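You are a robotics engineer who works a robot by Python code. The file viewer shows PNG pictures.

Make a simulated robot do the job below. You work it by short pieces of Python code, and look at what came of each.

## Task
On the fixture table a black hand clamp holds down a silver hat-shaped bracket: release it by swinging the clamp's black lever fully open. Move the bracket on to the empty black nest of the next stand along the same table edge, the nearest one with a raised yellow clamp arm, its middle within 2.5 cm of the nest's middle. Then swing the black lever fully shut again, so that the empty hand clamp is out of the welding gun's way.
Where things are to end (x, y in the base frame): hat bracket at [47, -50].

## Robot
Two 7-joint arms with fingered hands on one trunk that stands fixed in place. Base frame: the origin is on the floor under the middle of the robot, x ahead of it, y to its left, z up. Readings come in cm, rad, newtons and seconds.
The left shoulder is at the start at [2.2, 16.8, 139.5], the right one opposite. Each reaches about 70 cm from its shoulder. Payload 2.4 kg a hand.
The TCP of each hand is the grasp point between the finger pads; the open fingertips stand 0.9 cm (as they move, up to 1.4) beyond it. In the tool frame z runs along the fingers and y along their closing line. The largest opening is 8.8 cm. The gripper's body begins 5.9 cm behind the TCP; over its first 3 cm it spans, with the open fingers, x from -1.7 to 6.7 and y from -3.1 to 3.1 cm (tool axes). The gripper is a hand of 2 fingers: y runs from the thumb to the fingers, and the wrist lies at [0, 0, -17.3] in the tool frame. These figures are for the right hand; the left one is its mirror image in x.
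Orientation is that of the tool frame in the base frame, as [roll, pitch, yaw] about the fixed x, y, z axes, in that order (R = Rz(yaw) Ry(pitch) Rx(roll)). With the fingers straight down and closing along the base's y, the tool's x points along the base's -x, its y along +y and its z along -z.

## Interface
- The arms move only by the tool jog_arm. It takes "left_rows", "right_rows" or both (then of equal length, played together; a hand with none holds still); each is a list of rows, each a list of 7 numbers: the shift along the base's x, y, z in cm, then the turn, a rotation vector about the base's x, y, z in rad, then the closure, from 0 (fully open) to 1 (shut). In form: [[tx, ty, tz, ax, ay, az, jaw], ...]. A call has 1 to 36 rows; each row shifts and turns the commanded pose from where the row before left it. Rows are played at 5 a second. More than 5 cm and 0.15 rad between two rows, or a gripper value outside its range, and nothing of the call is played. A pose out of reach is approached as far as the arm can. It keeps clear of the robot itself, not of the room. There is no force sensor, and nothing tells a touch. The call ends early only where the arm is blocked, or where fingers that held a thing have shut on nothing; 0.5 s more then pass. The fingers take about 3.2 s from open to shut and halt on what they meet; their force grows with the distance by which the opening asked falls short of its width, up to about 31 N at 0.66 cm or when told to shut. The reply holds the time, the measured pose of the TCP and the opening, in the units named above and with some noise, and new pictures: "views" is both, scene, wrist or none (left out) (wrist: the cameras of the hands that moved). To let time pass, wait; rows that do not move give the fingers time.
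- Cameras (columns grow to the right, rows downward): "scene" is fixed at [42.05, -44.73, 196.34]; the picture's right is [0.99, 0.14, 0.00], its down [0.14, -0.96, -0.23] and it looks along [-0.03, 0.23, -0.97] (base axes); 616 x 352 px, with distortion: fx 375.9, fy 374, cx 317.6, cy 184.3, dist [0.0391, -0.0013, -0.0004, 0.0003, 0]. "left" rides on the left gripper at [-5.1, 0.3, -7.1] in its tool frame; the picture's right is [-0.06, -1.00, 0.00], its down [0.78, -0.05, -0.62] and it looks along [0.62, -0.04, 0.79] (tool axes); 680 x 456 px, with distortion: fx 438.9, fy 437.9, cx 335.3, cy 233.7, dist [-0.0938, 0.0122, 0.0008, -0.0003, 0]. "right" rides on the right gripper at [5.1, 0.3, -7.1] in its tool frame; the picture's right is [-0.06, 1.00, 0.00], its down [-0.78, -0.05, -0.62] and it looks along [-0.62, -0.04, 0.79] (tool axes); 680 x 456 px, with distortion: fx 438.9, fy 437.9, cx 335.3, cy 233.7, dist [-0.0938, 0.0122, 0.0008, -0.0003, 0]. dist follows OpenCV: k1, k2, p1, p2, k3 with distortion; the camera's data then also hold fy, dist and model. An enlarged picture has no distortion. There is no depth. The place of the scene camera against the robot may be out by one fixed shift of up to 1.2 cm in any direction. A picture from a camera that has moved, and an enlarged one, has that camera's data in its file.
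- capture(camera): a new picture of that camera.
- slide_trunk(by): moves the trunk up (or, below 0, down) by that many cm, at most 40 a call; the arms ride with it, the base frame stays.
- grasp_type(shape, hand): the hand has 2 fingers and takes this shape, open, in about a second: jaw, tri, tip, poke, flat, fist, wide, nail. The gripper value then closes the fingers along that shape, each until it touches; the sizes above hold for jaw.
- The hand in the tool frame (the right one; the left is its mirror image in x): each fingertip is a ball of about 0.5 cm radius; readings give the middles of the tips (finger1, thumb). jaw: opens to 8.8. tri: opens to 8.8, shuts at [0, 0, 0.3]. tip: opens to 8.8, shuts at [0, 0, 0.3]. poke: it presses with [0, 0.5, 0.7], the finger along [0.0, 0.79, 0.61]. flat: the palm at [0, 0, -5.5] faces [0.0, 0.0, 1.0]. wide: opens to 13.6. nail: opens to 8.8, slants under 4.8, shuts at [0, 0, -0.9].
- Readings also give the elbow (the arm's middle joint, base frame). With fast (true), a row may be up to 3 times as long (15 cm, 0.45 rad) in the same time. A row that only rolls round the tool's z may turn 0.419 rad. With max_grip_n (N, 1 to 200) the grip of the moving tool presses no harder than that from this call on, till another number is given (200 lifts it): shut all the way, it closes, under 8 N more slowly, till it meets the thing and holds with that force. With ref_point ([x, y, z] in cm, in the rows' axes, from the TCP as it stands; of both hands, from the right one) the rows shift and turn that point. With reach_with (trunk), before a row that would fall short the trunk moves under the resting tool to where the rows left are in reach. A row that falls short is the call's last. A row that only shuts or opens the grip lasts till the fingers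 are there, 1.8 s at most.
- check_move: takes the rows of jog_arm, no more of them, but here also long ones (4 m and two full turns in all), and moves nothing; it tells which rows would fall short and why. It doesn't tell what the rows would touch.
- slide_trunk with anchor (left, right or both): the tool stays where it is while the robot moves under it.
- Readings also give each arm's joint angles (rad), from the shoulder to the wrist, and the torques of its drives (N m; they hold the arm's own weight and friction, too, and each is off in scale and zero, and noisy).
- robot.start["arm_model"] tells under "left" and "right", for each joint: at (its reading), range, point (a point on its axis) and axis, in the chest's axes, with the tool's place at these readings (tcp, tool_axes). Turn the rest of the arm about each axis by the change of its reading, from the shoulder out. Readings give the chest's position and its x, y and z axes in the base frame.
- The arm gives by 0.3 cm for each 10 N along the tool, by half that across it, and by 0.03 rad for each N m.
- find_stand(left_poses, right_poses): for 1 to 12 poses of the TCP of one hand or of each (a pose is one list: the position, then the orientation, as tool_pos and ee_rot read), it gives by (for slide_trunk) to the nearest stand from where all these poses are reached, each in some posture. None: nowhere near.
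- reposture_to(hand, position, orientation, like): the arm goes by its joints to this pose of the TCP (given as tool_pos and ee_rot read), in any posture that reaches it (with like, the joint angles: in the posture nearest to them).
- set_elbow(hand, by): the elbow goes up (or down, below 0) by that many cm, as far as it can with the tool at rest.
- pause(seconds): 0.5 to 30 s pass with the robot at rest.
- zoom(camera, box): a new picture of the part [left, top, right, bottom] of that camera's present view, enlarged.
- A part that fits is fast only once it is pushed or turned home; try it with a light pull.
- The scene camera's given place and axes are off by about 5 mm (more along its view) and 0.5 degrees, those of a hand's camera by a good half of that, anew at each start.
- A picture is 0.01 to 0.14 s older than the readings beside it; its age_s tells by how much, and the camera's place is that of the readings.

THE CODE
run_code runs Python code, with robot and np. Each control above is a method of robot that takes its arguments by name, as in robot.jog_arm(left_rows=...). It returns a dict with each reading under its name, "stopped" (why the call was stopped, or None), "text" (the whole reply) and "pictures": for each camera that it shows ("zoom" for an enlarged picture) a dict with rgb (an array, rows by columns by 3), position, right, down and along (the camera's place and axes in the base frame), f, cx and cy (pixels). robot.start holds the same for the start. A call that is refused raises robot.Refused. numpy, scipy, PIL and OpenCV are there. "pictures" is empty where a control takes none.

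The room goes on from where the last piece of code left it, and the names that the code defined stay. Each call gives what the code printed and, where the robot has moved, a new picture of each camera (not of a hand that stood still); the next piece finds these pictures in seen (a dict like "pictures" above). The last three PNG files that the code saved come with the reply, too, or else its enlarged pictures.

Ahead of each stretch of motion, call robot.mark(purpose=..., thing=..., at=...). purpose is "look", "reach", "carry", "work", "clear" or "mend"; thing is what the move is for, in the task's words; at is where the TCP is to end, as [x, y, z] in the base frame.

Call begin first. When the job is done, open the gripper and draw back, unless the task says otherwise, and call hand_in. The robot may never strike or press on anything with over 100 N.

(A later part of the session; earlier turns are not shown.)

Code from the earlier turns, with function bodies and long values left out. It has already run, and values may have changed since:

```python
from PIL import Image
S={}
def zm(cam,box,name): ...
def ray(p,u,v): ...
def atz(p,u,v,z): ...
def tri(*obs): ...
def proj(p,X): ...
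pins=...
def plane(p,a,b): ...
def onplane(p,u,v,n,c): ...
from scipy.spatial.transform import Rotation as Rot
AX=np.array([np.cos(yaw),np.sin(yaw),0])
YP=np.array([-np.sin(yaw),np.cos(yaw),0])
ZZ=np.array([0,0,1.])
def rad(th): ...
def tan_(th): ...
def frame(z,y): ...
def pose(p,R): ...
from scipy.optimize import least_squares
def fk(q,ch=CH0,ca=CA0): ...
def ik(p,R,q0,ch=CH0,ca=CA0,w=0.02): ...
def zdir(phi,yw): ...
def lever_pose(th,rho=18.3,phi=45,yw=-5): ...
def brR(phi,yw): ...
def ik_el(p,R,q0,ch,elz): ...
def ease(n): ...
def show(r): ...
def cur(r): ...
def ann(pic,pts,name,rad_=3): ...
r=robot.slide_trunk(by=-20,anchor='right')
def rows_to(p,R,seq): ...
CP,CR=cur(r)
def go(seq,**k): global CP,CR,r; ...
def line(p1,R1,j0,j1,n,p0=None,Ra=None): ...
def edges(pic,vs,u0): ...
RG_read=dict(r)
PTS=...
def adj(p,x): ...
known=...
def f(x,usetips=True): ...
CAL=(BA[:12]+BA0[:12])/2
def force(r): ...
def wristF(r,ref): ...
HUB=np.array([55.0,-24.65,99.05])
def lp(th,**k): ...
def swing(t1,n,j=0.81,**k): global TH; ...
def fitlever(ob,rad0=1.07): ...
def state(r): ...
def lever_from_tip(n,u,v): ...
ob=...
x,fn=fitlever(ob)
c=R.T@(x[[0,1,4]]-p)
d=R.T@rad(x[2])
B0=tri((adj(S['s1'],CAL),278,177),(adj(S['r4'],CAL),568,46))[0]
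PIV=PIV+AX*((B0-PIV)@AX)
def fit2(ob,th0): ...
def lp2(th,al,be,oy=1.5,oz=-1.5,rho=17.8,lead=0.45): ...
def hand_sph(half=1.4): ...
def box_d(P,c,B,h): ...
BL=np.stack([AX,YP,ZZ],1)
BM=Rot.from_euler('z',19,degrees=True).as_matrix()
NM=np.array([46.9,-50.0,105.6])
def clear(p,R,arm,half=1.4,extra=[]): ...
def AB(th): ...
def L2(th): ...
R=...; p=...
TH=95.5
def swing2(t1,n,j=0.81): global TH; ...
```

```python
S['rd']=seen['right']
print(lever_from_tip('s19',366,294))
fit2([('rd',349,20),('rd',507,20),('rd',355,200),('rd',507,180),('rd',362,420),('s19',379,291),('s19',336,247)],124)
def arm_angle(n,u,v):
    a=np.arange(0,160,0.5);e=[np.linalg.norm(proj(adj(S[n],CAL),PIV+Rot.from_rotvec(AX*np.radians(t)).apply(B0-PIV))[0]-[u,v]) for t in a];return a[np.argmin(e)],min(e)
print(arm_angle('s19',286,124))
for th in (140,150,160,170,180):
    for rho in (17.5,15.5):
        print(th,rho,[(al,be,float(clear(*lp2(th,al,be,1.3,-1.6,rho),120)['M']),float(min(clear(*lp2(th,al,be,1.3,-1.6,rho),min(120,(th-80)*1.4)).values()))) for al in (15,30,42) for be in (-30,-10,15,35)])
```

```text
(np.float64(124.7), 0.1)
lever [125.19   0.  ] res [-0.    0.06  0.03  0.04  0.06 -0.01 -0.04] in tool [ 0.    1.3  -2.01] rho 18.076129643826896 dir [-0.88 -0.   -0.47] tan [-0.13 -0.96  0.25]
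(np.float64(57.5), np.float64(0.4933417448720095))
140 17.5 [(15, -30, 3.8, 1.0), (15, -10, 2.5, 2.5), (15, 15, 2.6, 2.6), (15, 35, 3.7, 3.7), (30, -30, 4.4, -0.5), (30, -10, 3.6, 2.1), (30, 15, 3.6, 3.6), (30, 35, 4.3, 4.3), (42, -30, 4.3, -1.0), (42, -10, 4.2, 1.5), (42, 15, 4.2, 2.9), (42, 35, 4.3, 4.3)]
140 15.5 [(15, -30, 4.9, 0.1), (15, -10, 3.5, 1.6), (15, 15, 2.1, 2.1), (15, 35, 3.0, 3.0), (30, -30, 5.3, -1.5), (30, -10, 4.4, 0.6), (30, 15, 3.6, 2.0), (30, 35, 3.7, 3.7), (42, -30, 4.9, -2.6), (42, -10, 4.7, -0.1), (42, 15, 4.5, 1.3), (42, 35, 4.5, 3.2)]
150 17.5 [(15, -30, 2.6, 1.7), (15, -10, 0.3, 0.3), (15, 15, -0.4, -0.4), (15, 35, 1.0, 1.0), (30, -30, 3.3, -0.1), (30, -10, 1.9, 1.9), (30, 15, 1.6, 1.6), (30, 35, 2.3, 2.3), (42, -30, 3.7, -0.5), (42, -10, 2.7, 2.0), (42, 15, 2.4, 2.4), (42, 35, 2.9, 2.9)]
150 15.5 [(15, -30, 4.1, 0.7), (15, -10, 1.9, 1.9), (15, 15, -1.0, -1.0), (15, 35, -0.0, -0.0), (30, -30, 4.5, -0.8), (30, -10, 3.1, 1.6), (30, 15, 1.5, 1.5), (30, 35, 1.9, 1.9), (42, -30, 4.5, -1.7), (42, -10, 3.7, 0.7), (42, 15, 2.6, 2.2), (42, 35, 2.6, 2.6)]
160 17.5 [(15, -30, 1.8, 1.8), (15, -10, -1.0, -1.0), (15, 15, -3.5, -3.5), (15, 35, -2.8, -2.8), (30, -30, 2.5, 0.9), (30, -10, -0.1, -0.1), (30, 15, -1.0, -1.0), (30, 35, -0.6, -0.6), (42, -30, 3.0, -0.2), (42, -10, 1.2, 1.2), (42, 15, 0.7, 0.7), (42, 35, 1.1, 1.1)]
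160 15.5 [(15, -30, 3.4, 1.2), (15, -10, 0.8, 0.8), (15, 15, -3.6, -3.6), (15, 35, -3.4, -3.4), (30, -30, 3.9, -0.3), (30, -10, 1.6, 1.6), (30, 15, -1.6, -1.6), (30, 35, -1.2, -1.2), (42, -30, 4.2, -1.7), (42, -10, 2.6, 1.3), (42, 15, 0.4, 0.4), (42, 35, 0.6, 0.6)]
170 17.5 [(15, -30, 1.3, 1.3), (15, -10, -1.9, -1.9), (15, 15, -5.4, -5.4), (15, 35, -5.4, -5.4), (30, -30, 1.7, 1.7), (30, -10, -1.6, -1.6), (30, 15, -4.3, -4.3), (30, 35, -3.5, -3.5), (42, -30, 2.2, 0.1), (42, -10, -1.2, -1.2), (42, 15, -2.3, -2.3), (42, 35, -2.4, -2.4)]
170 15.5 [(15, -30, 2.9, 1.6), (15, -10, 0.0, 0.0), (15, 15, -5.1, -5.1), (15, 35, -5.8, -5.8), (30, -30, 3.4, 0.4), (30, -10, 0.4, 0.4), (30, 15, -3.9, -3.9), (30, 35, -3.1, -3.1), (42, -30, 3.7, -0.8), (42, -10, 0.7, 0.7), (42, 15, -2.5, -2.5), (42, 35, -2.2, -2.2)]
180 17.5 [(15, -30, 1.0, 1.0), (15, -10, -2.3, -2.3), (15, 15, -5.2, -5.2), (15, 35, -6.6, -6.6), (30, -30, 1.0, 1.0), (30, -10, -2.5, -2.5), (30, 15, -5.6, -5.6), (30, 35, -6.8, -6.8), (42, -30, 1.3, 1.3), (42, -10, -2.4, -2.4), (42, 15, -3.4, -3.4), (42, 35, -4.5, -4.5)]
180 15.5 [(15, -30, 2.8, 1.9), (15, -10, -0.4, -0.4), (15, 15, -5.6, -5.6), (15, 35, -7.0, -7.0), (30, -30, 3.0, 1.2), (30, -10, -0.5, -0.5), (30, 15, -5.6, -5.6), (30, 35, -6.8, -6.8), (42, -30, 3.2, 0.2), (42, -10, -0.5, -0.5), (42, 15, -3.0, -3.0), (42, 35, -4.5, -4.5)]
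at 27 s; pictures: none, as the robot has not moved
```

```python
PINS=np.array([tri((adj(S['s3'],CAL),*a),(adj(S['r1'],CAL),*b))[0] for a,b in pins]);print(PINS,PINS.mean(0))
NC=np.array([tri((adj(S['s3'],CAL),*a),(adj(S['r1'],CAL),*b))[0] for a,b in [((224,76),(442,178)),((311,61),(508,277)),((351,263),(274,357)),((264,281),(197,278))]]);print(NC,NC.mean(0))
NM=np.array([46.9,-50.0,105.6])
def clear(p,R,arm,half=1.4,extra=[]):
    Ba=Rot.from_rotvec(AX*np.radians(arm)).as_matrix()@BL
    boxes={'arm':(PIV+Ba@[0,7,2.2],Ba,np.array([1.7,6.6,2.0])),'pad':(PIV+Ba@[0,11.6,-1.5],Ba,np.array([1.5,1.8,2.5])),'body':(PIV+[0,0,-5],BL,np.array([3.7,3.8,7.3])),'M':(NM+[0,0,-4],BM,np.array([3.5,6.8,4.0]))}
    sp=[(p+R@np.array(c),rr) for c,rr in hand_sph(half)+extra]
    o={k:round(float(min(box_d(c,*b)-rr for c,rr in sp)),1) for k,b in boxes.items()}
    o['pin']=round(float(min(np.linalg.norm(PINS-[0,0,.5]-c,axis=1).min()-rr-.5 for c,rr in sp)),1);return o
for th in (135,145,150,155,160,165,170,180):
    arm=min(125,57.5+(th-125)*1.6);L=[]
    for rho in (16,17,18):
        for al in (10,20,30,38):
            for be in (-35,-25,-15,-5,5,15,25,35):
                L.append((min(clear(*lp2(th,al,be,1.3,-1.6,rho),arm).values()),rho,al,be))
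    print(th,sorted(L)[::-1][:7])
```

```text
[[ 44.86 -44.22 106.67]
 [ 42.25 -47.45 107.15]
 [ 44.99 -54.95 107.23]
 [ 48.98 -55.72 106.92]
 [ 51.57 -52.54 107.08]
 [ 48.88 -45.03 107.  ]] [ 46.92 -49.98 107.01]
[[ 42.16 -45.03 105.34]
 [ 47.54 -43.26 105.47]
 [ 51.53 -54.84 105.77]
 [ 46.38 -56.6  105.89]] [ 46.9  -49.93 105.62]
135 [(5.9, 18, 20, 35), (5.7, 18, 30, 35), (5.7, 17, 20, 35), (5.5, 18, 38, 35), (5.5, 18, 20, 25), (5.4, 18, 10, 35), (5.1, 17, 30, 35)]
145 [(4.2, 18, 38, 35), (4.1, 18, 38, 25), (4.1, 18, 38, 15), (4.1, 17, 38, 35), (4.1, 17, 38, 25), (4.1, 16, 38, 35), (3.7, 18, 30, 35)]
150 [(3.1, 18, 38, -5), (3.1, 17, 38, 15), (3.1, 16, 38, 25), (3.0, 18, 38, 35), (3.0, 18, 38, 5), (3.0, 17, 38, 5), (3.0, 16, 38, 35)]
155 [(2.6, 16, 10, -25), (2.5, 17, 38, -5), (2.5, 16, 38, 5), (2.4, 18, 38, -5), (2.4, 18, 38, -15), (2.4, 17, 38, 5), (2.4, 17, 20, -25)]
160 [(2.2, 16, 20, -25), (2.2, 16, 10, -25), (2.1, 17, 38, -15), (2.0, 16, 30, -15), (1.9, 18, 10, -35), (1.9, 17, 20, -25), (1.9, 16, 38, -5)]
165 [(2.4, 16, 20, -25), (1.9, 17, 30, -25), (1.9, 16, 10, -25), (1.6, 18, 10, -35), (1.5, 18, 20, -35), (1.5, 16, 38, -15), (1.5, 16, 30, -25)]
170 [(2.0, 16, 30, -25), (2.0, 16, 20, -25), (1.7, 18, 20, -35), (1.7, 16, 10, -25), (1.6, 17, 10, -35), (1.4, 18, 10, -35), (1.4, 17, 30, -25)]
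180 [(1.8, 17, 10, -35), (1.7, 16, 38, -25), (1.6, 17, 20, -35), (1.6, 16, 30, -25), (1.6, 16, 20, -25), (1.6, 16, 10, -25), (1.4, 18, 30, -35)]
at 27 s; pictures: none, as the robot has not moved
```

```python
def L2(th,**k):
    T=[96,125,140,150,160,170,180]
    kw=dict(oy=1.3,oz=-1.7,rho=np.interp(th,T,[18.2,17.8,17.5,17,16.3,16,16]));kw.update(k)
    return lp2(th,np.interp(th,T,[20,16.6,25,30,30,25,22]),np.interp(th,T,[43,28.5,15,0,-15,-25,-27]),**kw)
robot.mark(purpose='work',thing="clamp's black lever",at=[float(a) for a in L2(143)[0]])
swing2(143,12)
S['re']=robot.capture(camera='right')['pictures']['right']
zm('scene',[305,150,435,290],'s20');
```

```text
t 29.6 stop None pos [58.66, -38.51, 108.78] rot [2.128, 0.567, 1.927] w 3.01
 q [0.944, 0.89, -0.457, 1.204, -2.107, 0.777, 2.429] tau [-7.16, 11.17, -1.96, -11.81, -2.67, 3.49, 0.11] elb [18.85, -36.9, 109.94] chest [1.28, 0.83, 119.49]
 err [0.23 0.8  1.36] [-0.007, -0.016, 0.002]
[[-0.02, 2.8, 0.39], [0.03, -1.41, 0.33]] F [ 2.37 30.83]
at 30 s; pictures: scene, right, 091_zoom.png
```

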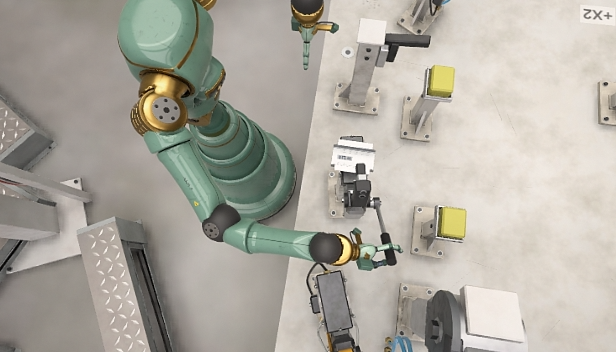

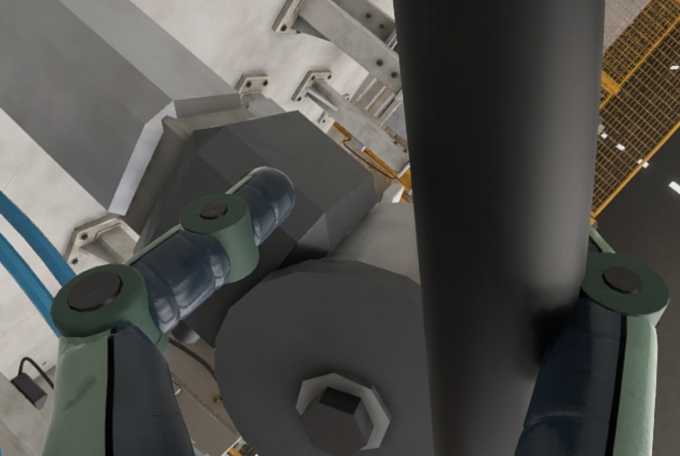

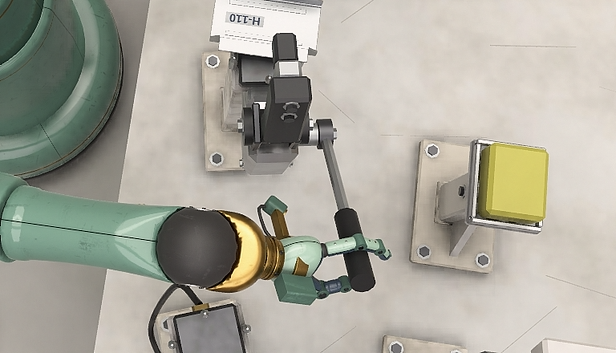

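```python
print(lever_from_tip('s20',364,281),arm_angle('s20',291,116))
fit2([('re',395,20),('re',605,20),('re',414,200),('re',593,190),('re',431,420),('s20',376,280),('s20',335,218)],134)
print(clear(*cur(r),75))
zm('scene',[315,130,415,225],'s21');zm('scene',[320,128,390,185],'s22');
```

```text
(np.float64(135.0), 0.01) (np.float64(77.0), np.float64(2.066748257931869))
lever [135.69   0.  ] res [ 0.03  0.11  0.04  0.07  0.1   0.01 -0.06] in tool [ 0.    2.23 -2.53] rho 17.825451258449164 dir [-0.97  0.11 -0.22] tan [-0.19 -0.89  0.4 ]
{'arm': 3.6, 'pad': 10.2, 'body': 3.5, 'M': 5.2, 'pin': 5.1}
at 32 s; pictures: 093_zoom.png, 094_zoom.png
```

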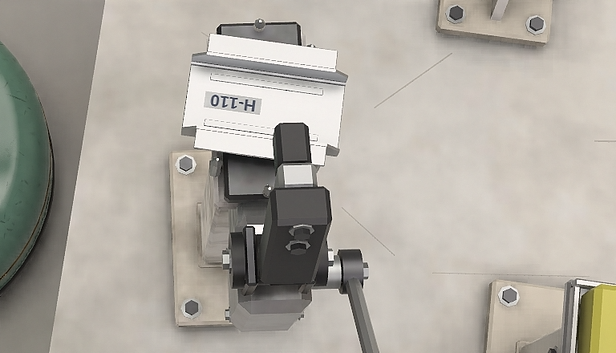

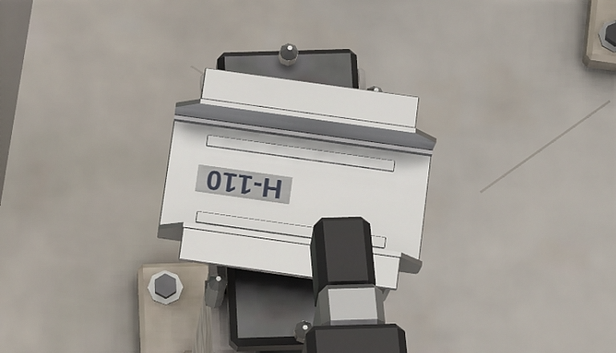

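```python
z=zm('scene',[305,150,435,290],'s23')
dd=np.abs(z['rgb'].astype(int)-S['s20']['rgb']).mean(2);print('change at lever tip / arm',(dd[262:300,345:385]>40).sum(),(dd[25:130,262:320]>40).sum(),arm_angle('s21',298,247))
TH_OPEN=135.5
p,R=cur(r);p1=p-1.0*tan_(TH_OPEN)
print(clear(p1,CR,77,half=7.3))
robot.mark(purpose='clear',thing="clamp's black lever",at=[float(a) for a in p1])
go(line(p1,CR,0.81,0.62,3));print(wristF(r,RG_read))
r=robot.grasp_type(shape='wide',hand='right');show(r);print(r['right_fingertips'])
A=adj(S['s22'],CAL)
FL=np.array([atz(A,u,v,103.65) for u,v in [(205,68),(419,97),(179,259),(397,289)]]);print(FL,FL.mean(0))
LP=np.array([atz(A,u,v,102.95) for u,v in [(289,47),(304,326),(218,278),(377,90)]]);print(LP)
for u,v in [(636,286),(613,193),(47,310),(63,222)]:
    o,d=ray(adj(S['rp'],CAL),u,v);Rp=Rot.from_euler('xyz',[-2.505,0.49,-2.226]).as_matrix();o=Rp.T@(o-[46.91,-13.77,119.93]);d=Rp.T@d;print(o+d*(0.6-o[0])/d[0])
zm('scene',[305,150,435,290],'s24');
```

```text
change at lever tip / arm 7 0 (np.float64(77.5), np.float64(0.15749867950775526))
{'arm': 3.0, 'pad': 8.9, 'body': 3.2, 'M': 6.0, 'pin': 6.1}
t 34.8 stop None pos [58.69, -38.01, 109.46] rot [2.14, 0.553, 1.929] w 2.46
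 q [0.958, 0.89, -0.463, 1.271, -2.166, 0.833, 2.517] tau [6.77, 5.17, 2.84, 1.58, -0.04, -0.07, 0.04] elb [18.77, -37.17, 110.19] chest [1.85, -0.16, 119.5]
 err [ 0.15 -0.19 -0.03] [0.003, -0.002, -0.003]
[-0.57  1.08]
t 35.7 stop None pos [58.64, -38.02, 109.41] rot [2.139, 0.554, 1.931] w 13.54
 q [0.955, 0.892, -0.461, 1.272, -2.161, 0.831, 2.515] tau [7.68, 3.82, 3.04, 1.67, 0.0, -0.3, 0.05] elb [19.03, -37.06, 110.31] chest [1.83, -0.16, 119.51]
[[0.0, 7.3, -1.28], [0.0, -7.27, -1.36]]
[[ 42.74  -9.95 103.65]
 [ 51.79  -9.92 103.65]
 [ 42.76 -18.36 103.65]
 [ 51.81 -18.33 103.65]] [ 47.27 -14.14 103.65]
[[ 46.15  -8.24 102.95]
 [ 48.26 -20.26 102.95]
 [ 44.48 -18.74 102.95]
 [ 50.08  -9.61 102.95]]
[ 0.6   3.96 -3.1 ]
[ 0.6   4.73 -0.98]
[ 0.6  -3.76 -3.1 ]
[ 0.6  -4.58 -1.04]
at 36 s; pictures: scene, right, left, 095_zoom.png, 098_zoom.png
```

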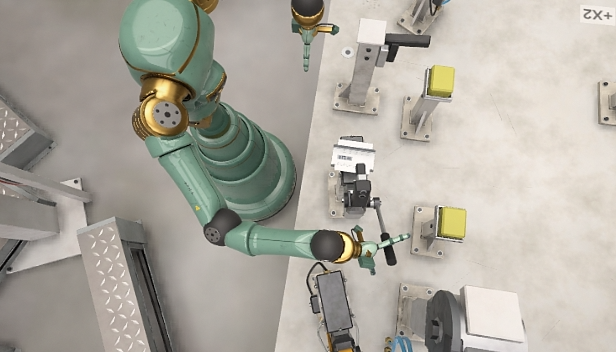

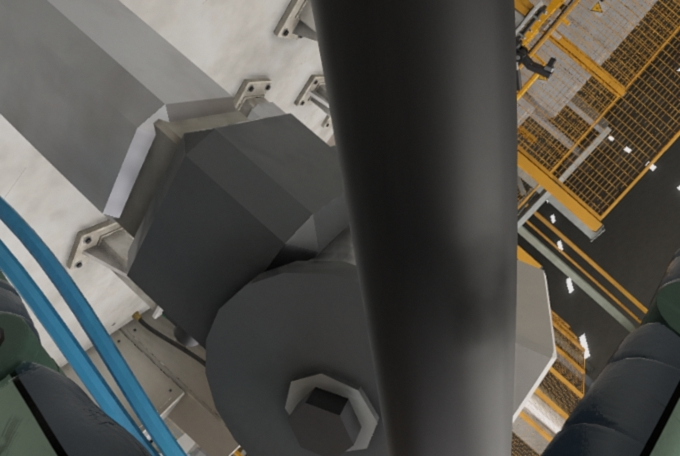

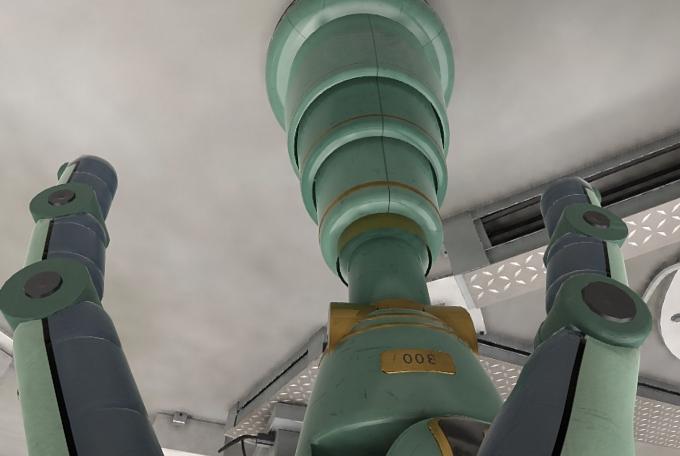

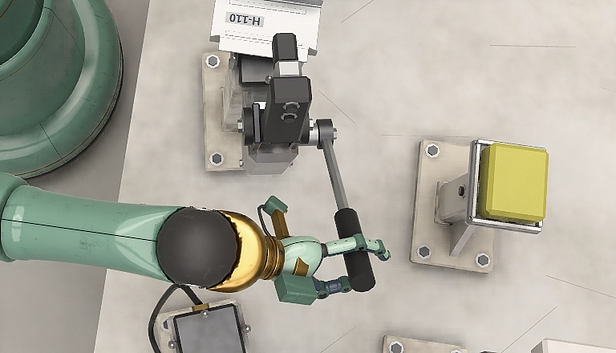

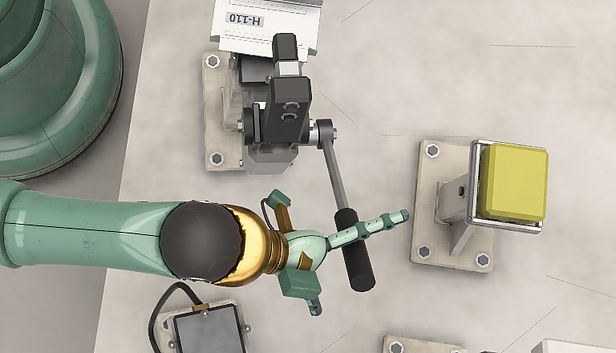

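```python
from scipy.interpolate import PchipInterpolator, CubicSpline
def spline(wps,step=1.8,rstep=0.08,n=None):
    P=np.array([w[0] for w in wps],float);Rs=[w[1] for w in wps];J=[w[2] for w in wps]
    V=np.array([Rot.from_matrix(R@Rs[0].T).as_rotvec() for R in Rs])
    d=np.maximum(np.linalg.norm(np.diff(P,axis=0),axis=1)/step,np.linalg.norm(np.diff(V,axis=0),axis=1)/rstep);t=np.r_[0,np.cumsum(d)]
    n=n or int(np.ceil(t[-1]))+2
    w=np.minimum(1,np.minimum(np.arange(1,n+1),np.arange(n,0,-1))/3.5);s=np.cumsum(w)/w.sum()*t[-1]
    fp=CubicSpline(t,P,bc_type='natural');fv=PchipInterpolator(t,V)
    return [(fp(a),Rot.from_rotvec(fv(a)).as_matrix()@Rs[0],float(np.interp(a,t,J))) for a in s]
def slerp(A,B,s): return Rot.from_rotvec(s*Rot.from_matrix(B@A.T).as_rotvec()).as_matrix()@A
BC=np.array([47.27,-14.14,103.6]);RB_=brR(40,0.2);GB=BC+0.25*RB_[:,2];PB=GB+[-5.3,0,4.3]
wps=[(CP,CR,0.0),(CP-5*CR[:,2],CR,0.15),([46,-35.5,114.5],slerp(CR,RB_,0.35),0.3),([40.5,-27,114],slerp(CR,RB_,0.8),0.3),([40,-18.5,111],RB_,0.3),(PB,RB_,0.3)]
seq=spline(wps);print(len(seq))
for p,R,j in seq[::2]: print(p,clear(p,R,77.5,half=13.6*(1-j)/2+.55))
print(robot.check_move(right_rows=rows_to(CP,CR,seq))['text'])
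RM=brR(40,19);GM=np.array([46.92,-49.97,107.8])+0.25*RM[:,2]
print(robot.check_move(right_rows=rows_to(CP,CR,seq+[(GB,RB_,.3),(GB+[-1,0,5],RB_,.3),(np.array([38.5,-20,111]),RB_,.3),(np.array([38.5,-33,112]),brR(40,8),.3),(GM+[0,0,4],RM,.3),(GM,RM,.3)]))['text'])
```

```text
24
[ 58.09 -37.85 109.74] {'arm': 3.0, 'pad': 8.6, 'body': 3.3, 'M': 6.0, 'pin': 5.7}
[ 55.81 -37.98 110.96] {'arm': 3.2, 'pad': 8.0, 'body': 3.9, 'M': 4.3, 'pin': 4.0}
[ 52.47 -37.84 112.51] {'arm': 4.7, 'pad': 8.1, 'body': 5.2, 'M': 3.1, 'pin': 3.0}
[ 49.04 -37.05 113.74] {'arm': 5.0, 'pad': 8.3, 'body': 7.8, 'M': 4.1, 'pin': 4.4}
[ 45.91 -35.43 114.52] {'arm': 2.7, 'pad': 5.9, 'body': 8.5, 'M': 6.5, 'pin': 6.0}
[ 43.38 -32.89 114.73] {'arm': 2.4, 'pad': 3.8, 'body': 8.0, 'M': 8.8, 'pin': 8.4}
[ 41.5  -29.67 114.47] {'arm': 4.1, 'pad': 4.2, 'body': 7.5, 'M': 11.5, 'pin': 11.2}
[ 40.25 -26.13 113.81] {'arm': 6.4, 'pad': 5.2, 'body': 7.1, 'M': 14.4, 'pin': 14.2}
[ 39.66 -22.57 112.82] {'arm': 7.4, 'pad': 6.7, 'body': 6.9, 'M': 17.2, 'pin': 17.1}
[ 39.83 -19.24 111.41] {'arm': 6.7, 'pad': 7.6, 'body': 5.5, 'M': 19.7, 'pin': 19.8}
[ 40.85 -16.36 109.54] {'arm': 6.6, 'pad': 6.9, 'body': 3.5, 'M': 21.6, 'pin': 22.0}
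[ 41.91 -14.5  108.02] {'arm': 7.1, 'pad': 6.9, 'body': 3.2, 'M': 22.9, 'pin': 23.5}
every row is in reach
right fingertips at the last pose, as now bent (base frame): [[41.4, -6.9, 108.6], [41.4, -21.5, 108.7]]
every row is in reach
right fingertips at the last pose, as now bent (base frame): [[44.1, -43.3, 108.5], [48.8, -57.2, 108.6]]
at 36 s; pictures: scene
```

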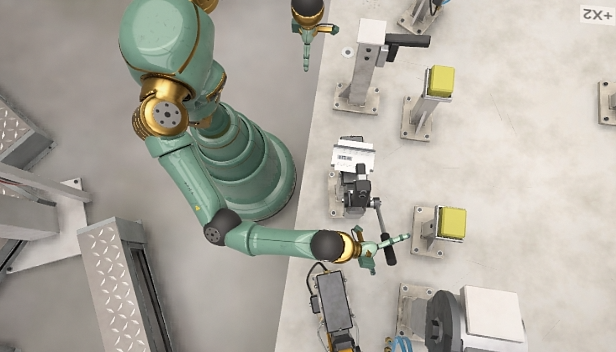

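```python
robot.mark(purpose='reach',thing='hat bracket',at=[float(a) for a in GB])
go(seq);print(r['right_fingertips']);RPB=dict(r)
z=zm('scene',[305,120,395,190],'s25')
p,R=cur(r);tips=[p+R@np.array(t) for t in r['right_fingertips']];print(tips)
ann(adj(z,CAL),tips+[p],'a.png',11)
S['rf']=robot.capture(camera='right')['pictures']['right'];ann(adj(S['rf'],CAL),list(FL)+list(LP)+tips,'b.png',4)
```

```text
t 41.0 stop None pos [42.38, -14.12, 107.62] rot [3.141, 0.698, -3.139] w 8.72
 q [1.037, 0.787, -0.806, 2.244, -2.386, 1.759, 2.595] tau [6.49, 2.36, 3.1, 0.58, -0.09, -0.12, 0.01] elb [21.39, -34.5, 109.71] chest [1.74, 0.05, 119.32]
 err [ 0.25  0.02 -0.09] [0.0, 0.0, -0.001]
[[-0.1, 5.0, 0.42], [-0.05, -5.31, 0.12]]
[array([ 42.71,  -9.12, 107.36]), array([ 42.51, -19.43, 107.56])]
at 41 s; pictures: scene, right, a.png, b.png
```

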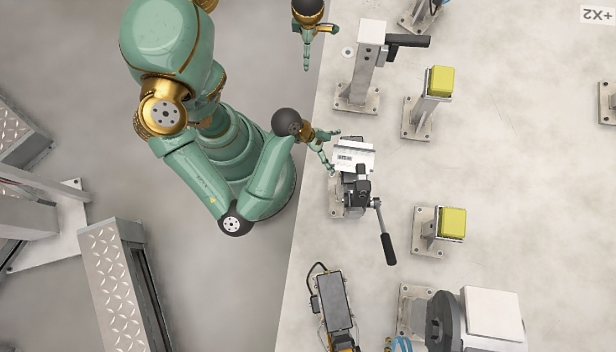

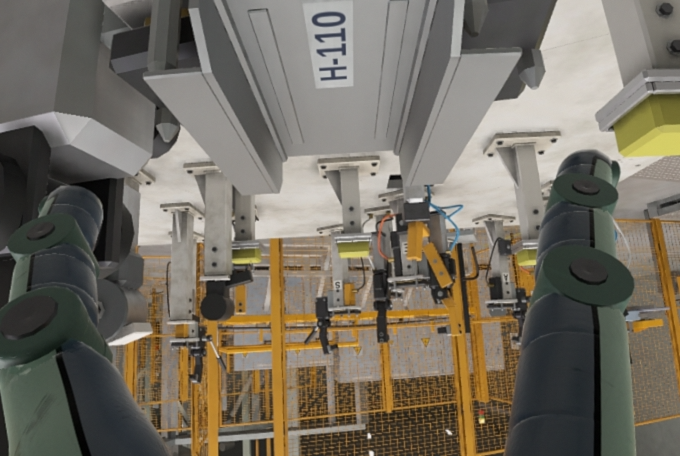

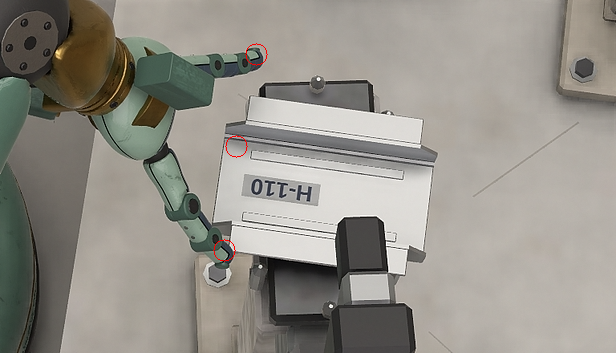

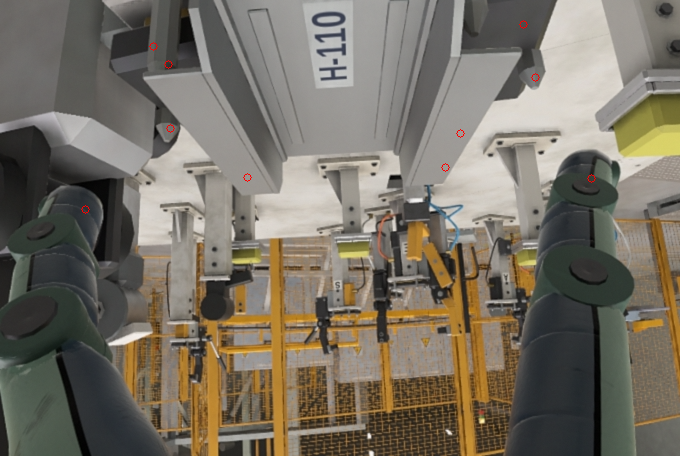

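```python
zm('right',[100,20,330,215],'r11');zm('right',[360,10,600,205],'r12')
A=adj(S['s22'],CAL);W=adj(S['rf'],CAL)
for a,b in [((205,68),(522,52)),((419,97),(443,184)),((179,259),(143,77)),((397,289),(243,196)),((289,47),(536,88)),((304,326),(166,140))]:
    print(tri((A,*a),(W,*b)),tri((S['s22'],*a),(S['rf'],*b)))
print(tri((adj(S['r3'],CAL),272,175),(W,143,77)))
```

```text
(array([ 42.72, -10.16, 104.39]), [0.06, 0.06]) (array([ 42.57,  -9.96, 103.93]), [0.05, 0.05])
(array([ 51.7 , -10.16, 104.43]), [0.04, 0.04]) (array([ 51.63, -10.05, 104.11]), [0.05, 0.05])
(array([ 42.76, -18.55, 104.42]), [0.02, 0.02]) (array([ 42.54, -18.56, 104.06]), [0.08, 0.08])
(array([ 51.73, -18.51, 104.51]), [0.05, 0.05]) (array([ 51.61, -18.54, 104.21]), [0.0, 0.0])
(array([ 46.12,  -8.33, 103.34]), [0.06, 0.06]) (array([ 46.  ,  -8.13, 102.93]), [0.06, 0.06])
(array([ 48.23, -20.37, 103.41]), [0.0, 0.0]) (array([ 48.05, -20.41, 103.08]), [0.07, 0.07])
(array([ 42.48, -18.55, 104.37]), [0.24, 0.24])
at 43 s; pictures: 107_zoom.png, 108_zoom.png
```

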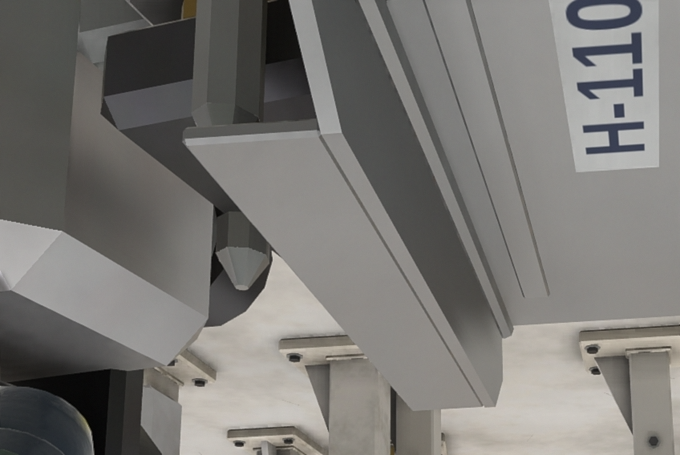

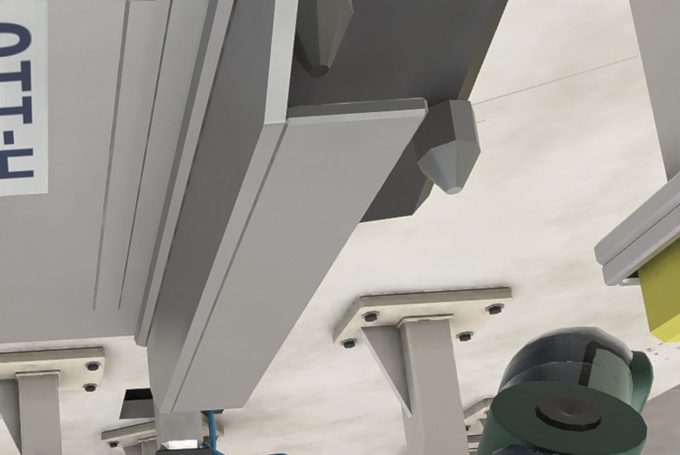

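```python
c=robot.capture(camera='right');print({k:c.get(k) for k in ('t','right_tool_pos','right_ee_rot','right_width','right_fingertips')});print(c['pictures']['right']['position'],S['rf']['position'],S['r11']['position'])
S['rf2']=c['pictures']['right']
PTS[9]=[('s1',146,273),('r3',272,175),('r11',187,143),('s22',179,259)]
PTS[10]=[('s1',150,241),('r3',326,174),('r11',321,135)]
PTS+= [[('s22',205,68),('r12',425,115)],[('s22',419,97),('r12',243,408)],[('s22',397,289),('r11',412,410)],[('s22',289,47),('r12',454,191)],[('s22',304,326),('r11',241,287),('r3',160,322)]]
X0=np.array([tri(*[(S[n],u,v) for n,u,v in o])[0] for o in PTS])
used={n for o in PTS for n,_,_ in o}|{k[0] for k in known}|{'s1','s2'}
Sall=S;S={n:Sall[n] for n in used}
for ut in (False,True):
    s=least_squares(f,np.r_[np.zeros(12),53,-14.8,56.7,1.07,0,X0.ravel()],args=(ut,),x_scale='jac')
    X=s.x[17:].reshape(-1,3);print(s.cost,s.x[:17].round(3).tolist());print('pinsM',X[:6].mean(0),'\n',X[8:12],'\n',X[-5:])
    if not ut: BA0=s.x.copy()
BA=s.x.copy();S=Sall
Image.fromarray(S['rf2']['rgb']).save('a.png')
```

```text
{'t': None, 'right_tool_pos': None, 'right_ee_rot': None, 'right_width': None, 'right_fingertips': None}
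[ 33.81 -14.01 109.81] [ 33.81 -14.01 109.8 ] [ 33.81 -14.01 109.81]
27.38120817093223 [-0.132, -0.52, 0.235, -0.006, 0.003, -0.008, -0.127, 0.339, 0.239, -0.006, 0.002, -0.001, 53.078, -14.955, 56.077, 1.073, -0.011]
pinsM [ 46.97 -50.01 107.55] 
 [[ 44.36 -18.97 103.78]
 [ 42.66 -18.62 104.52]
 [ 42.66 -17.26 104.54]
 [ 41.7  -16.66 102.39]] 
 [[ 42.59 -10.22 104.54]
 [ 51.58 -10.2  104.61]
 [ 51.62 -18.61 104.64]
 [ 46.    -8.39 103.47]
 [ 48.14 -20.46 103.57]]
32.892451551057945 [-0.173, -0.473, 0.341, -0.005, 0.004, -0.009, -0.12, 0.41, 0.271, -0.006, 0.003, -0.002, 53.091, -14.931, 56.053, 1.071, -0.012]
pinsM [ 47.01 -49.94 107.64] 
 [[ 44.39 -18.96 103.86]
 [ 42.7  -18.61 104.6 ]
 [ 42.69 -17.25 104.61]
 [ 41.74 -16.65 102.47]] 
 [[ 42.62 -10.22 104.61]
 [ 51.6  -10.19 104.68]
 [ 51.64 -18.59 104.72]
 [ 46.02  -8.39 103.55]
 [ 48.17 -20.43 103.65]]
at 45 s; pictures: a.png
```

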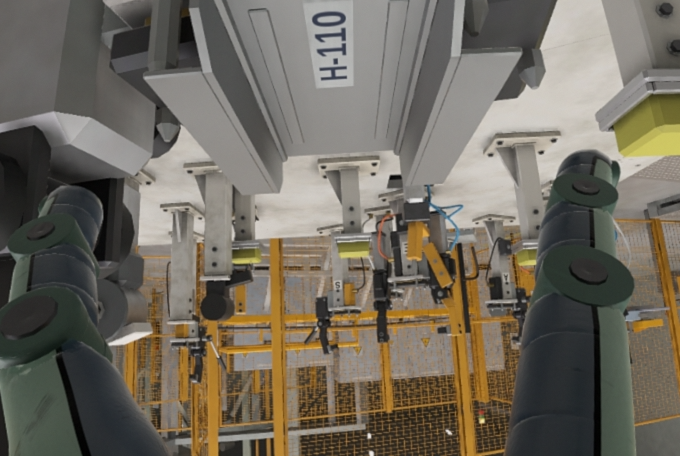

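```python
CAL_OLD=CAL.copy();CAL=(BA[:12]+BA0[:12])/2
CP=cur(r)[0]
BC=np.array([47.13,-14.41,104.47]);GB=BC+0.3*RB_[:,2]+[0,0.12,0]
robot.mark(purpose='reach',thing='hat bracket',at=[float(a) for a in GB])
go(line(GB,RB_,0.3,0.3,7));print(r['right_fingertips'],wristF(r,RPB))
z=zm('scene',[320,125,395,185],'s26')
```

```text
t 47.2 stop None pos [47.24, -14.41, 104.35] rot [3.139, 0.698, -3.139] w 8.77
 q [1.018, 0.738, -0.874, 2.014, -2.475, 1.576, 2.498] tau [7.3, 2.48, 2.99, 1.21, -0.23, -0.17, 0.02] elb [21.92, -33.36, 108.71] chest [1.84, -0.07, 119.66]
 err [-0.08 -0.12  0.11] [0.002, 0.0, 0.001]
[[0.04, 5.07, 0.28], [-0.05, -5.31, 0.12]] [0.84 0.31]
at 47 s; pictures: scene, right, 111_zoom.png
```

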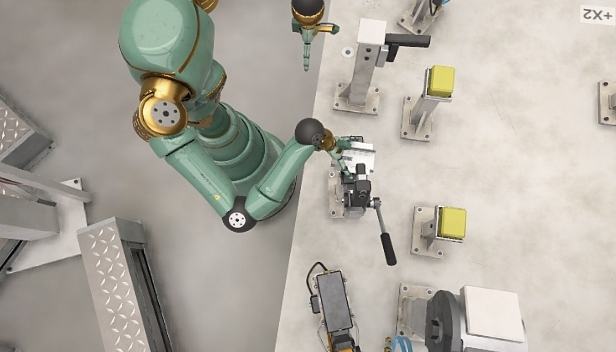

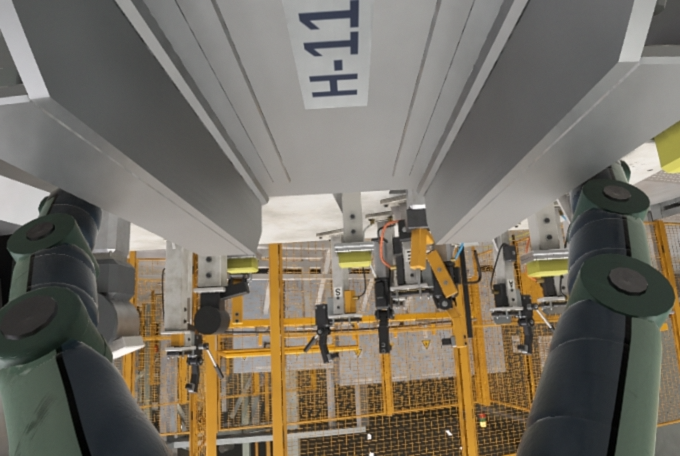

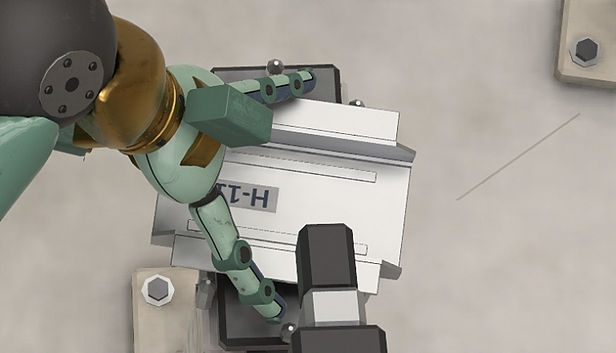

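```python
S['rh']=seen['right'];W=adj(S['rh'],CAL)
p,R=cur(r);tips=[p+R@np.array(t) for t in r['right_fingertips']];print(tips)
XB=(BA+BA0)[17:].reshape(-1,3)/2
pts=[XB[9],XB[10],XB[-5],XB[-4],XB[-3],(XB[9]+XB[-3])/2,(XB[-5]+XB[-4])/2]
print(proj(W,np.array(pts)),proj(W,tips))
z=zm('right',[0,80,290,280],'r13');ann(adj(z,CAL),pts+tips,'a.png',4)
z=zm('right',[400,45,680,260],'r14');ann(adj(z,CAL),pts+tips,'b.png',4)
```

```text
[array([ 47.37,  -9.34, 104.12]), array([ 47.38, -19.72, 104.28])]
[[-74.67 125.99]
 [ 42.46 114.05]
 [776.77  78.03]
 [494.78 246.32]
 [206.54 260.68]
 [132.31 225.91]
 [567.1  204.2 ]] [[598.93 182.38]
 [ 87.68 214.73]]
at 48 s; pictures: a.png, b.png
```

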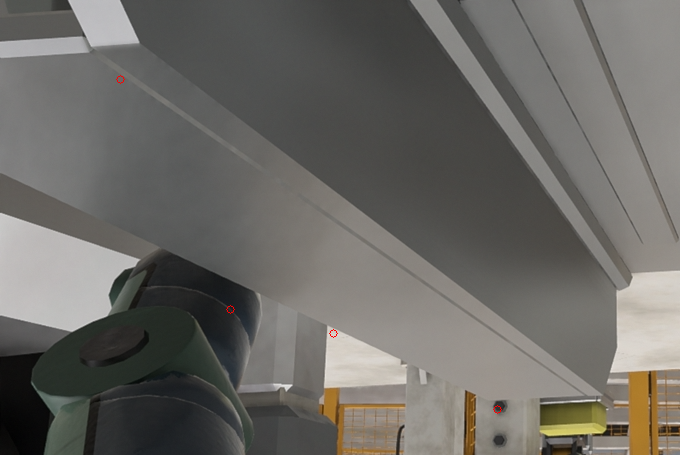

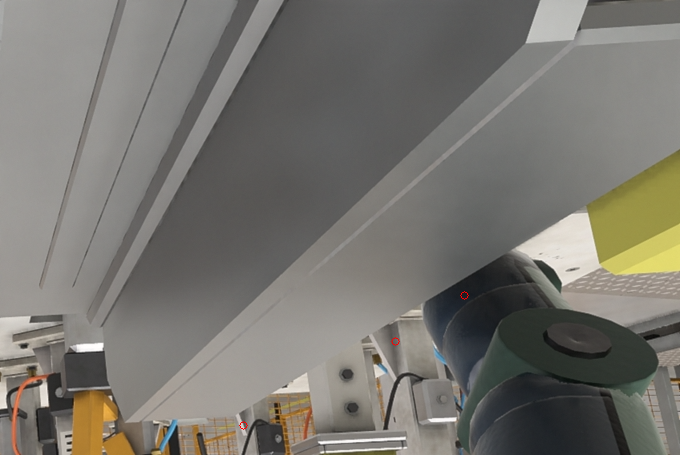

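```python
GB=GB+[0.18,0.08,-0.5]
go(line(GB,RB_,0.3,0.3,2)+[(GB,RB_,0.3),(GB,RB_,1.0)],max_grip_n=14);print(r['right_fingertips'],wristF(r,RPB))
z=zm('scene',[320,125,395,185],'s27');RGB_=dict(r)
```

```text
t 49.4 stop None pos [47.51, -14.41, 103.82] rot [3.139, 0.698, -3.139] w 8.12
 q [1.011, 0.733, -0.88, 2.002, -2.487, 1.564, 2.498] tau [6.85, 1.33, 2.26, 1.12, 0.32, -0.1, 0.05] elb [21.86, -33.2, 108.45] chest [1.81, -0.1, 119.67]
 err [ 0.01 -0.2   0.08] [0.002, 0.0, 0.001]
[[0.1, 4.51, 0.42], [0.0, -4.4, 0.46]] [-1.95 -1.28]
at 49 s; pictures: scene, right, 116_zoom.png
```

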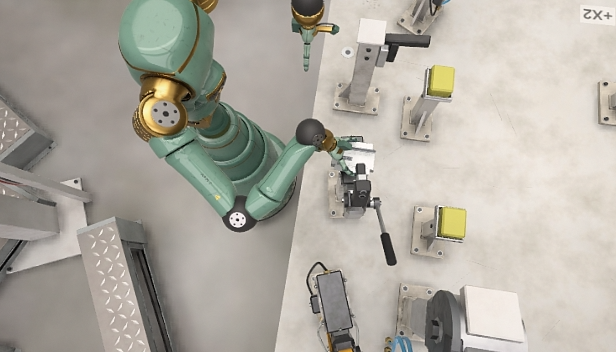

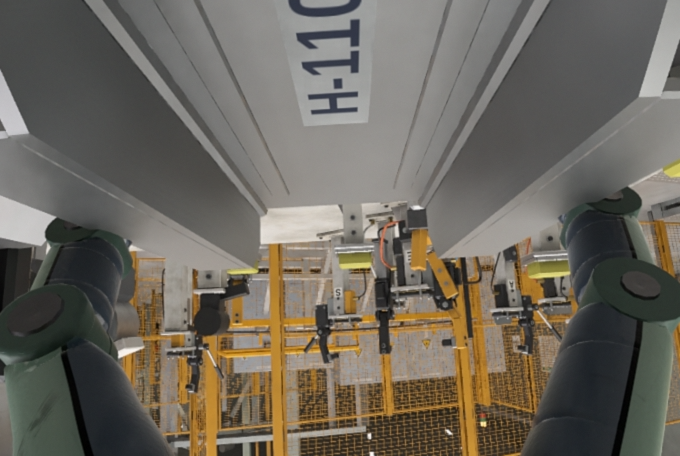

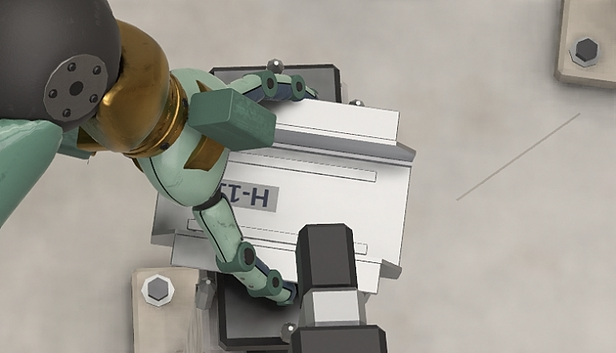

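```python
S['rhold0']=seen['right']
GM=np.array([47.0,-49.97,0])+Rot.from_euler('z',19,degrees=True).apply([0.42,0,0]);GM[2]=103.82+3.95
robot.mark(purpose='carry',thing='hat bracket',at=[float(a) for a in GM])
go(spline([(CP,CR,1),(CP+[-0.1,0,2.5],CR,1),(CP+[-1.6,0,5],CR,1)],step=1.1));print(r['right_fingertips'],wristF(r,RPB))
z=zm('scene',[315,120,395,185],'s28')
```

```text
t 51.3 stop None pos [45.82, -14.41, 108.85] rot [3.139, 0.698, -3.139] w 8.04
 q [1.103, 0.737, -0.813, 2.082, -2.381, 1.714, 2.508] tau [8.85, 2.12, 3.78, 1.04, -0.24, -0.21, -0.01] elb [22.76, -33.58, 110.31] chest [1.87, -0.08, 119.66]
 err [-0.08 -0.2   0.11] [0.002, 0.0, 0.001]
[[0.03, 4.39, 0.41], [0.0, -4.4, 0.46]] [1.03 0.15]
at 51 s; pictures: scene, right, 119_zoom.png
```

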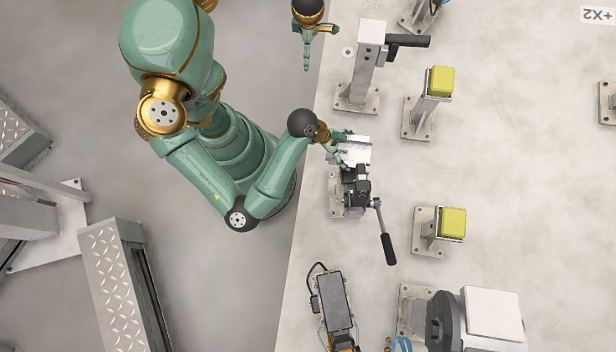

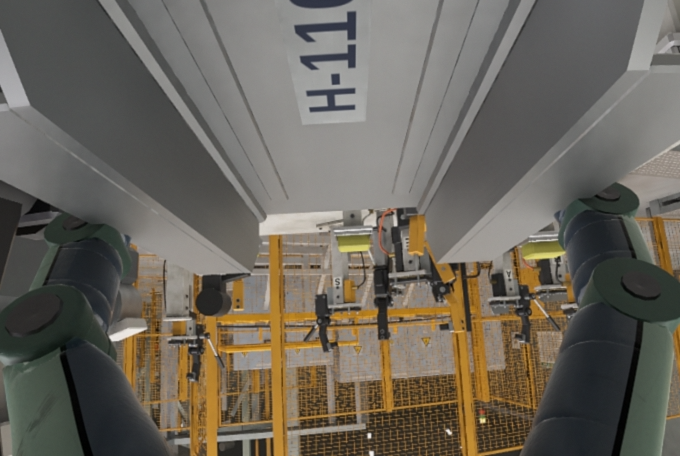

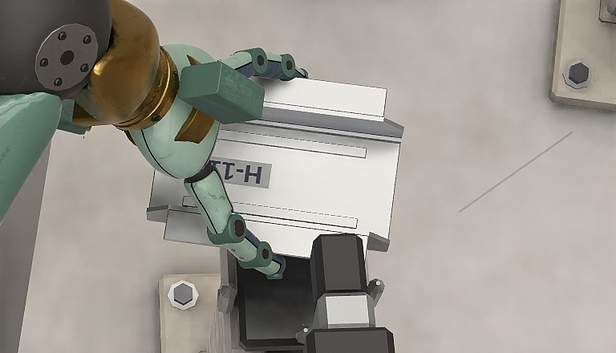

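```python
PIV=tri((adj(S['s2'],CAL),224,211),(adj(S['r0'],CAL),206,218))[0];B0=tri((adj(S['s1'],CAL),278,177),(adj(S['r4'],CAL),568,46))[0];PIV=PIV+AX*((B0-PIV)@AX)
PINS=XB[:6];NM=np.array([47.0,-49.97,106.1]);print(PIV,PINS.mean(0),np.degrees(np.arctan2(*(PINS[0]-PINS[3])[1::-1]))-90)
ex=[(tuple(RB_.T@np.array([x-0.4,y,z])),0.3) for x in (-5.5,0,5.5) for y,z in ((-4.2,.5),(4.2,.5),(-2.3,-1.7),(2.3,-1.7),(0,-1.7))]
OFF=np.array([-0.05,-0.2,0.1])
HOV=GM+[0,0,2.8]-OFF
wps=[(CP,CR,1),([41,-15,110.8],CR,1),([37.8,-21,111.8],brR(40,1),1),([37.8,-31,112.2],brR(40,5),1),([40.8,-42,112.2],brR(40,13),1),([45.8,-48.5,111.8],RM,1),(HOV,RM,1)]
seq=spline(wps,step=1.8);print(len(seq))
cl=[clear(p,R,77.5,half=4.5,extra=ex) for p,R,j in seq];mn={k:min(c[k] for c in cl) for k in cl[0]};print(mn)
t=robot.check_move(right_rows=rows_to(CP,CR,seq+[(GM-OFF,RM,1)]))['text'];print(t)
if t.startswith('every row') and min(mn['arm'],mn['pad'],mn['body'])>1.8 and mn['pin']>0.7:
    go(seq);print(r['right_fingertips'],wristF(r,RPB))
    z=zm('scene',[280,255,390,351],'s29')
```

```text
[ 49.02 -25.74 106.33] [ 46.99 -49.97 107.59] 19.856014962098058
27
{'arm': 3.8, 'pad': 3.4, 'body': 2.0, 'M': 2.4, 'pin': 2.0}
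every row is in reach
right fingertips at the last pose, as now bent (base frame): [[46.2, -45.4, 107.4], [49.1, -53.7, 107.4]]
t 57.7 stop None pos [47.33, -49.61, 110.59] rot [3.135, 0.695, -2.811] w 8.06
 q [1.199, 1.115, -0.482, 0.876, -1.714, 1.442, 0.834] tau [7.07, 4.58, 2.77, 2.11, 0.27, -0.37, 0.04] elb [16.15, -40.37, 116.12] chest [1.85, -0.17, 119.37]
 err [-0.12  0.02  0.12] [0.004, 0.005, 0.003]
[[0.02, 4.48, 0.45], [0.0, -4.4, 0.46]] [2.06 0.29]
at 58 s; pictures: scene, right, 123_zoom.png
```

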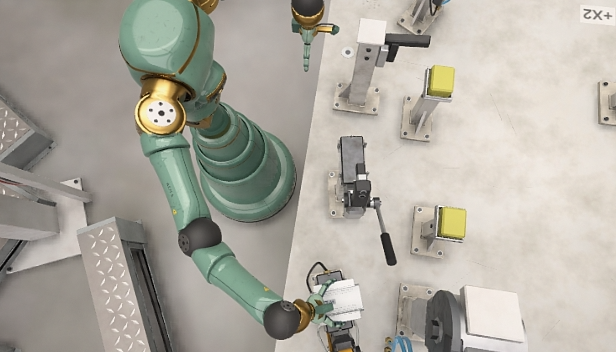

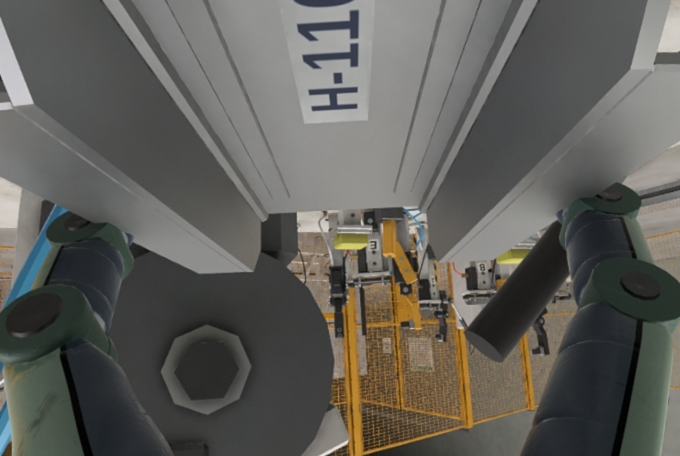

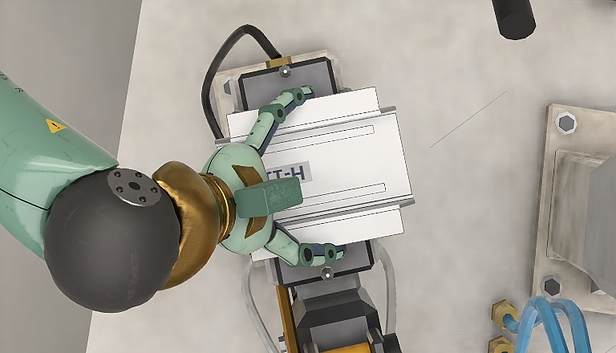

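```python
RHOV=dict(r);A=adj(S['s29'],CAL)
F4=np.array([atz(A,u,v,111.2) for u,v in [(228,115),(375,87),(404,232),(253,260)]]);print(F4,F4.mean(0),np.degrees(np.arctan2(*(F4[1]-F4[0])[1::-1])),np.linalg.norm(F4[1]-F4[0]),np.linalg.norm(F4[1]-F4[2]),(F4[0]+F4[2])/2)
E=np.array([atz(A,u,v,107.5) for u,v in [(286,71),(327,275)]]);print(E,E.mean(0))
print((PINS-PINS.mean(0))@BM)
print(np.array([tri((adj(S['s3'],CAL),*a),(adj(S['r1'],CAL),*b))[0] for a,b in [((224,76),(442,178)),((311,61),(508,277)),((351,263),(274,357)),((264,281),(197,278))]]))
zm('scene',[320,128,390,185],'s30');
```

```text
[[ 41.77 -47.25 111.2 ]
 [ 50.15 -44.38 111.2 ]
 [ 52.85 -52.22 111.2 ]
 [ 44.41 -55.03 111.2 ]] [ 47.3  -49.72 111.2 ] 18.904893173320794 8.864385418253235 8.296944449112397 [ 47.31 -49.74 111.2 ]
[[ 44.93 -44.24 107.5 ]
 [ 49.05 -55.69 107.5 ]] [ 46.99 -49.97 107.5 ]
[[-0.08  6.11 -0.33]
 [-3.58  3.88  0.09]
 [-3.41 -4.08  0.17]
 [ 0.1  -6.07 -0.09]
 [ 3.55 -3.89  0.12]
 [ 3.43  4.04  0.04]]
[[ 42.24 -45.05 105.91]
 [ 47.57 -43.27 106.12]
 [ 51.58 -54.78 106.41]
 [ 46.48 -56.57 106.45]]
at 58 s; pictures: 125_zoom.png
```

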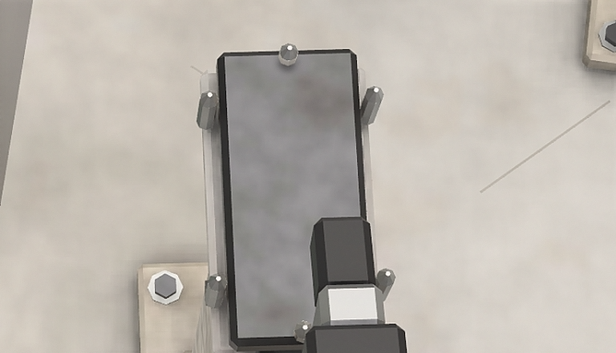

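```python
tg=CP+[-0.3,-0.25,-2.85]
go(spline([(CP,CR,1),(CP+[-0.22,-0.19,-1.3],CR,1),(tg,CR,1)],n=8));print(r['right_fingertips'],wristF(r,RHOV))
z=zm('scene',[280,255,390,351],'s31')
```

```text
t 59.7 stop None pos [47.03, -49.94, 107.69] rot [3.134, 0.694, -2.813] w 8.06
 q [1.082, 1.136, -0.461, 0.904, -1.66, 1.372, 0.815] tau [6.84, 5.92, 3.11, 2.11, 0.32, -0.38, 0.04] elb [15.28, -40.79, 115.27] chest [1.85, -0.18, 119.37]
 err [-0.12 -0.06  0.07] [0.004, 0.006, 0.002]
[[0.02, 4.48, 0.45], [0.0, -4.4, 0.46]] [ 0.26 -0.14]
at 60 s; pictures: scene, right, 127_zoom.png
```

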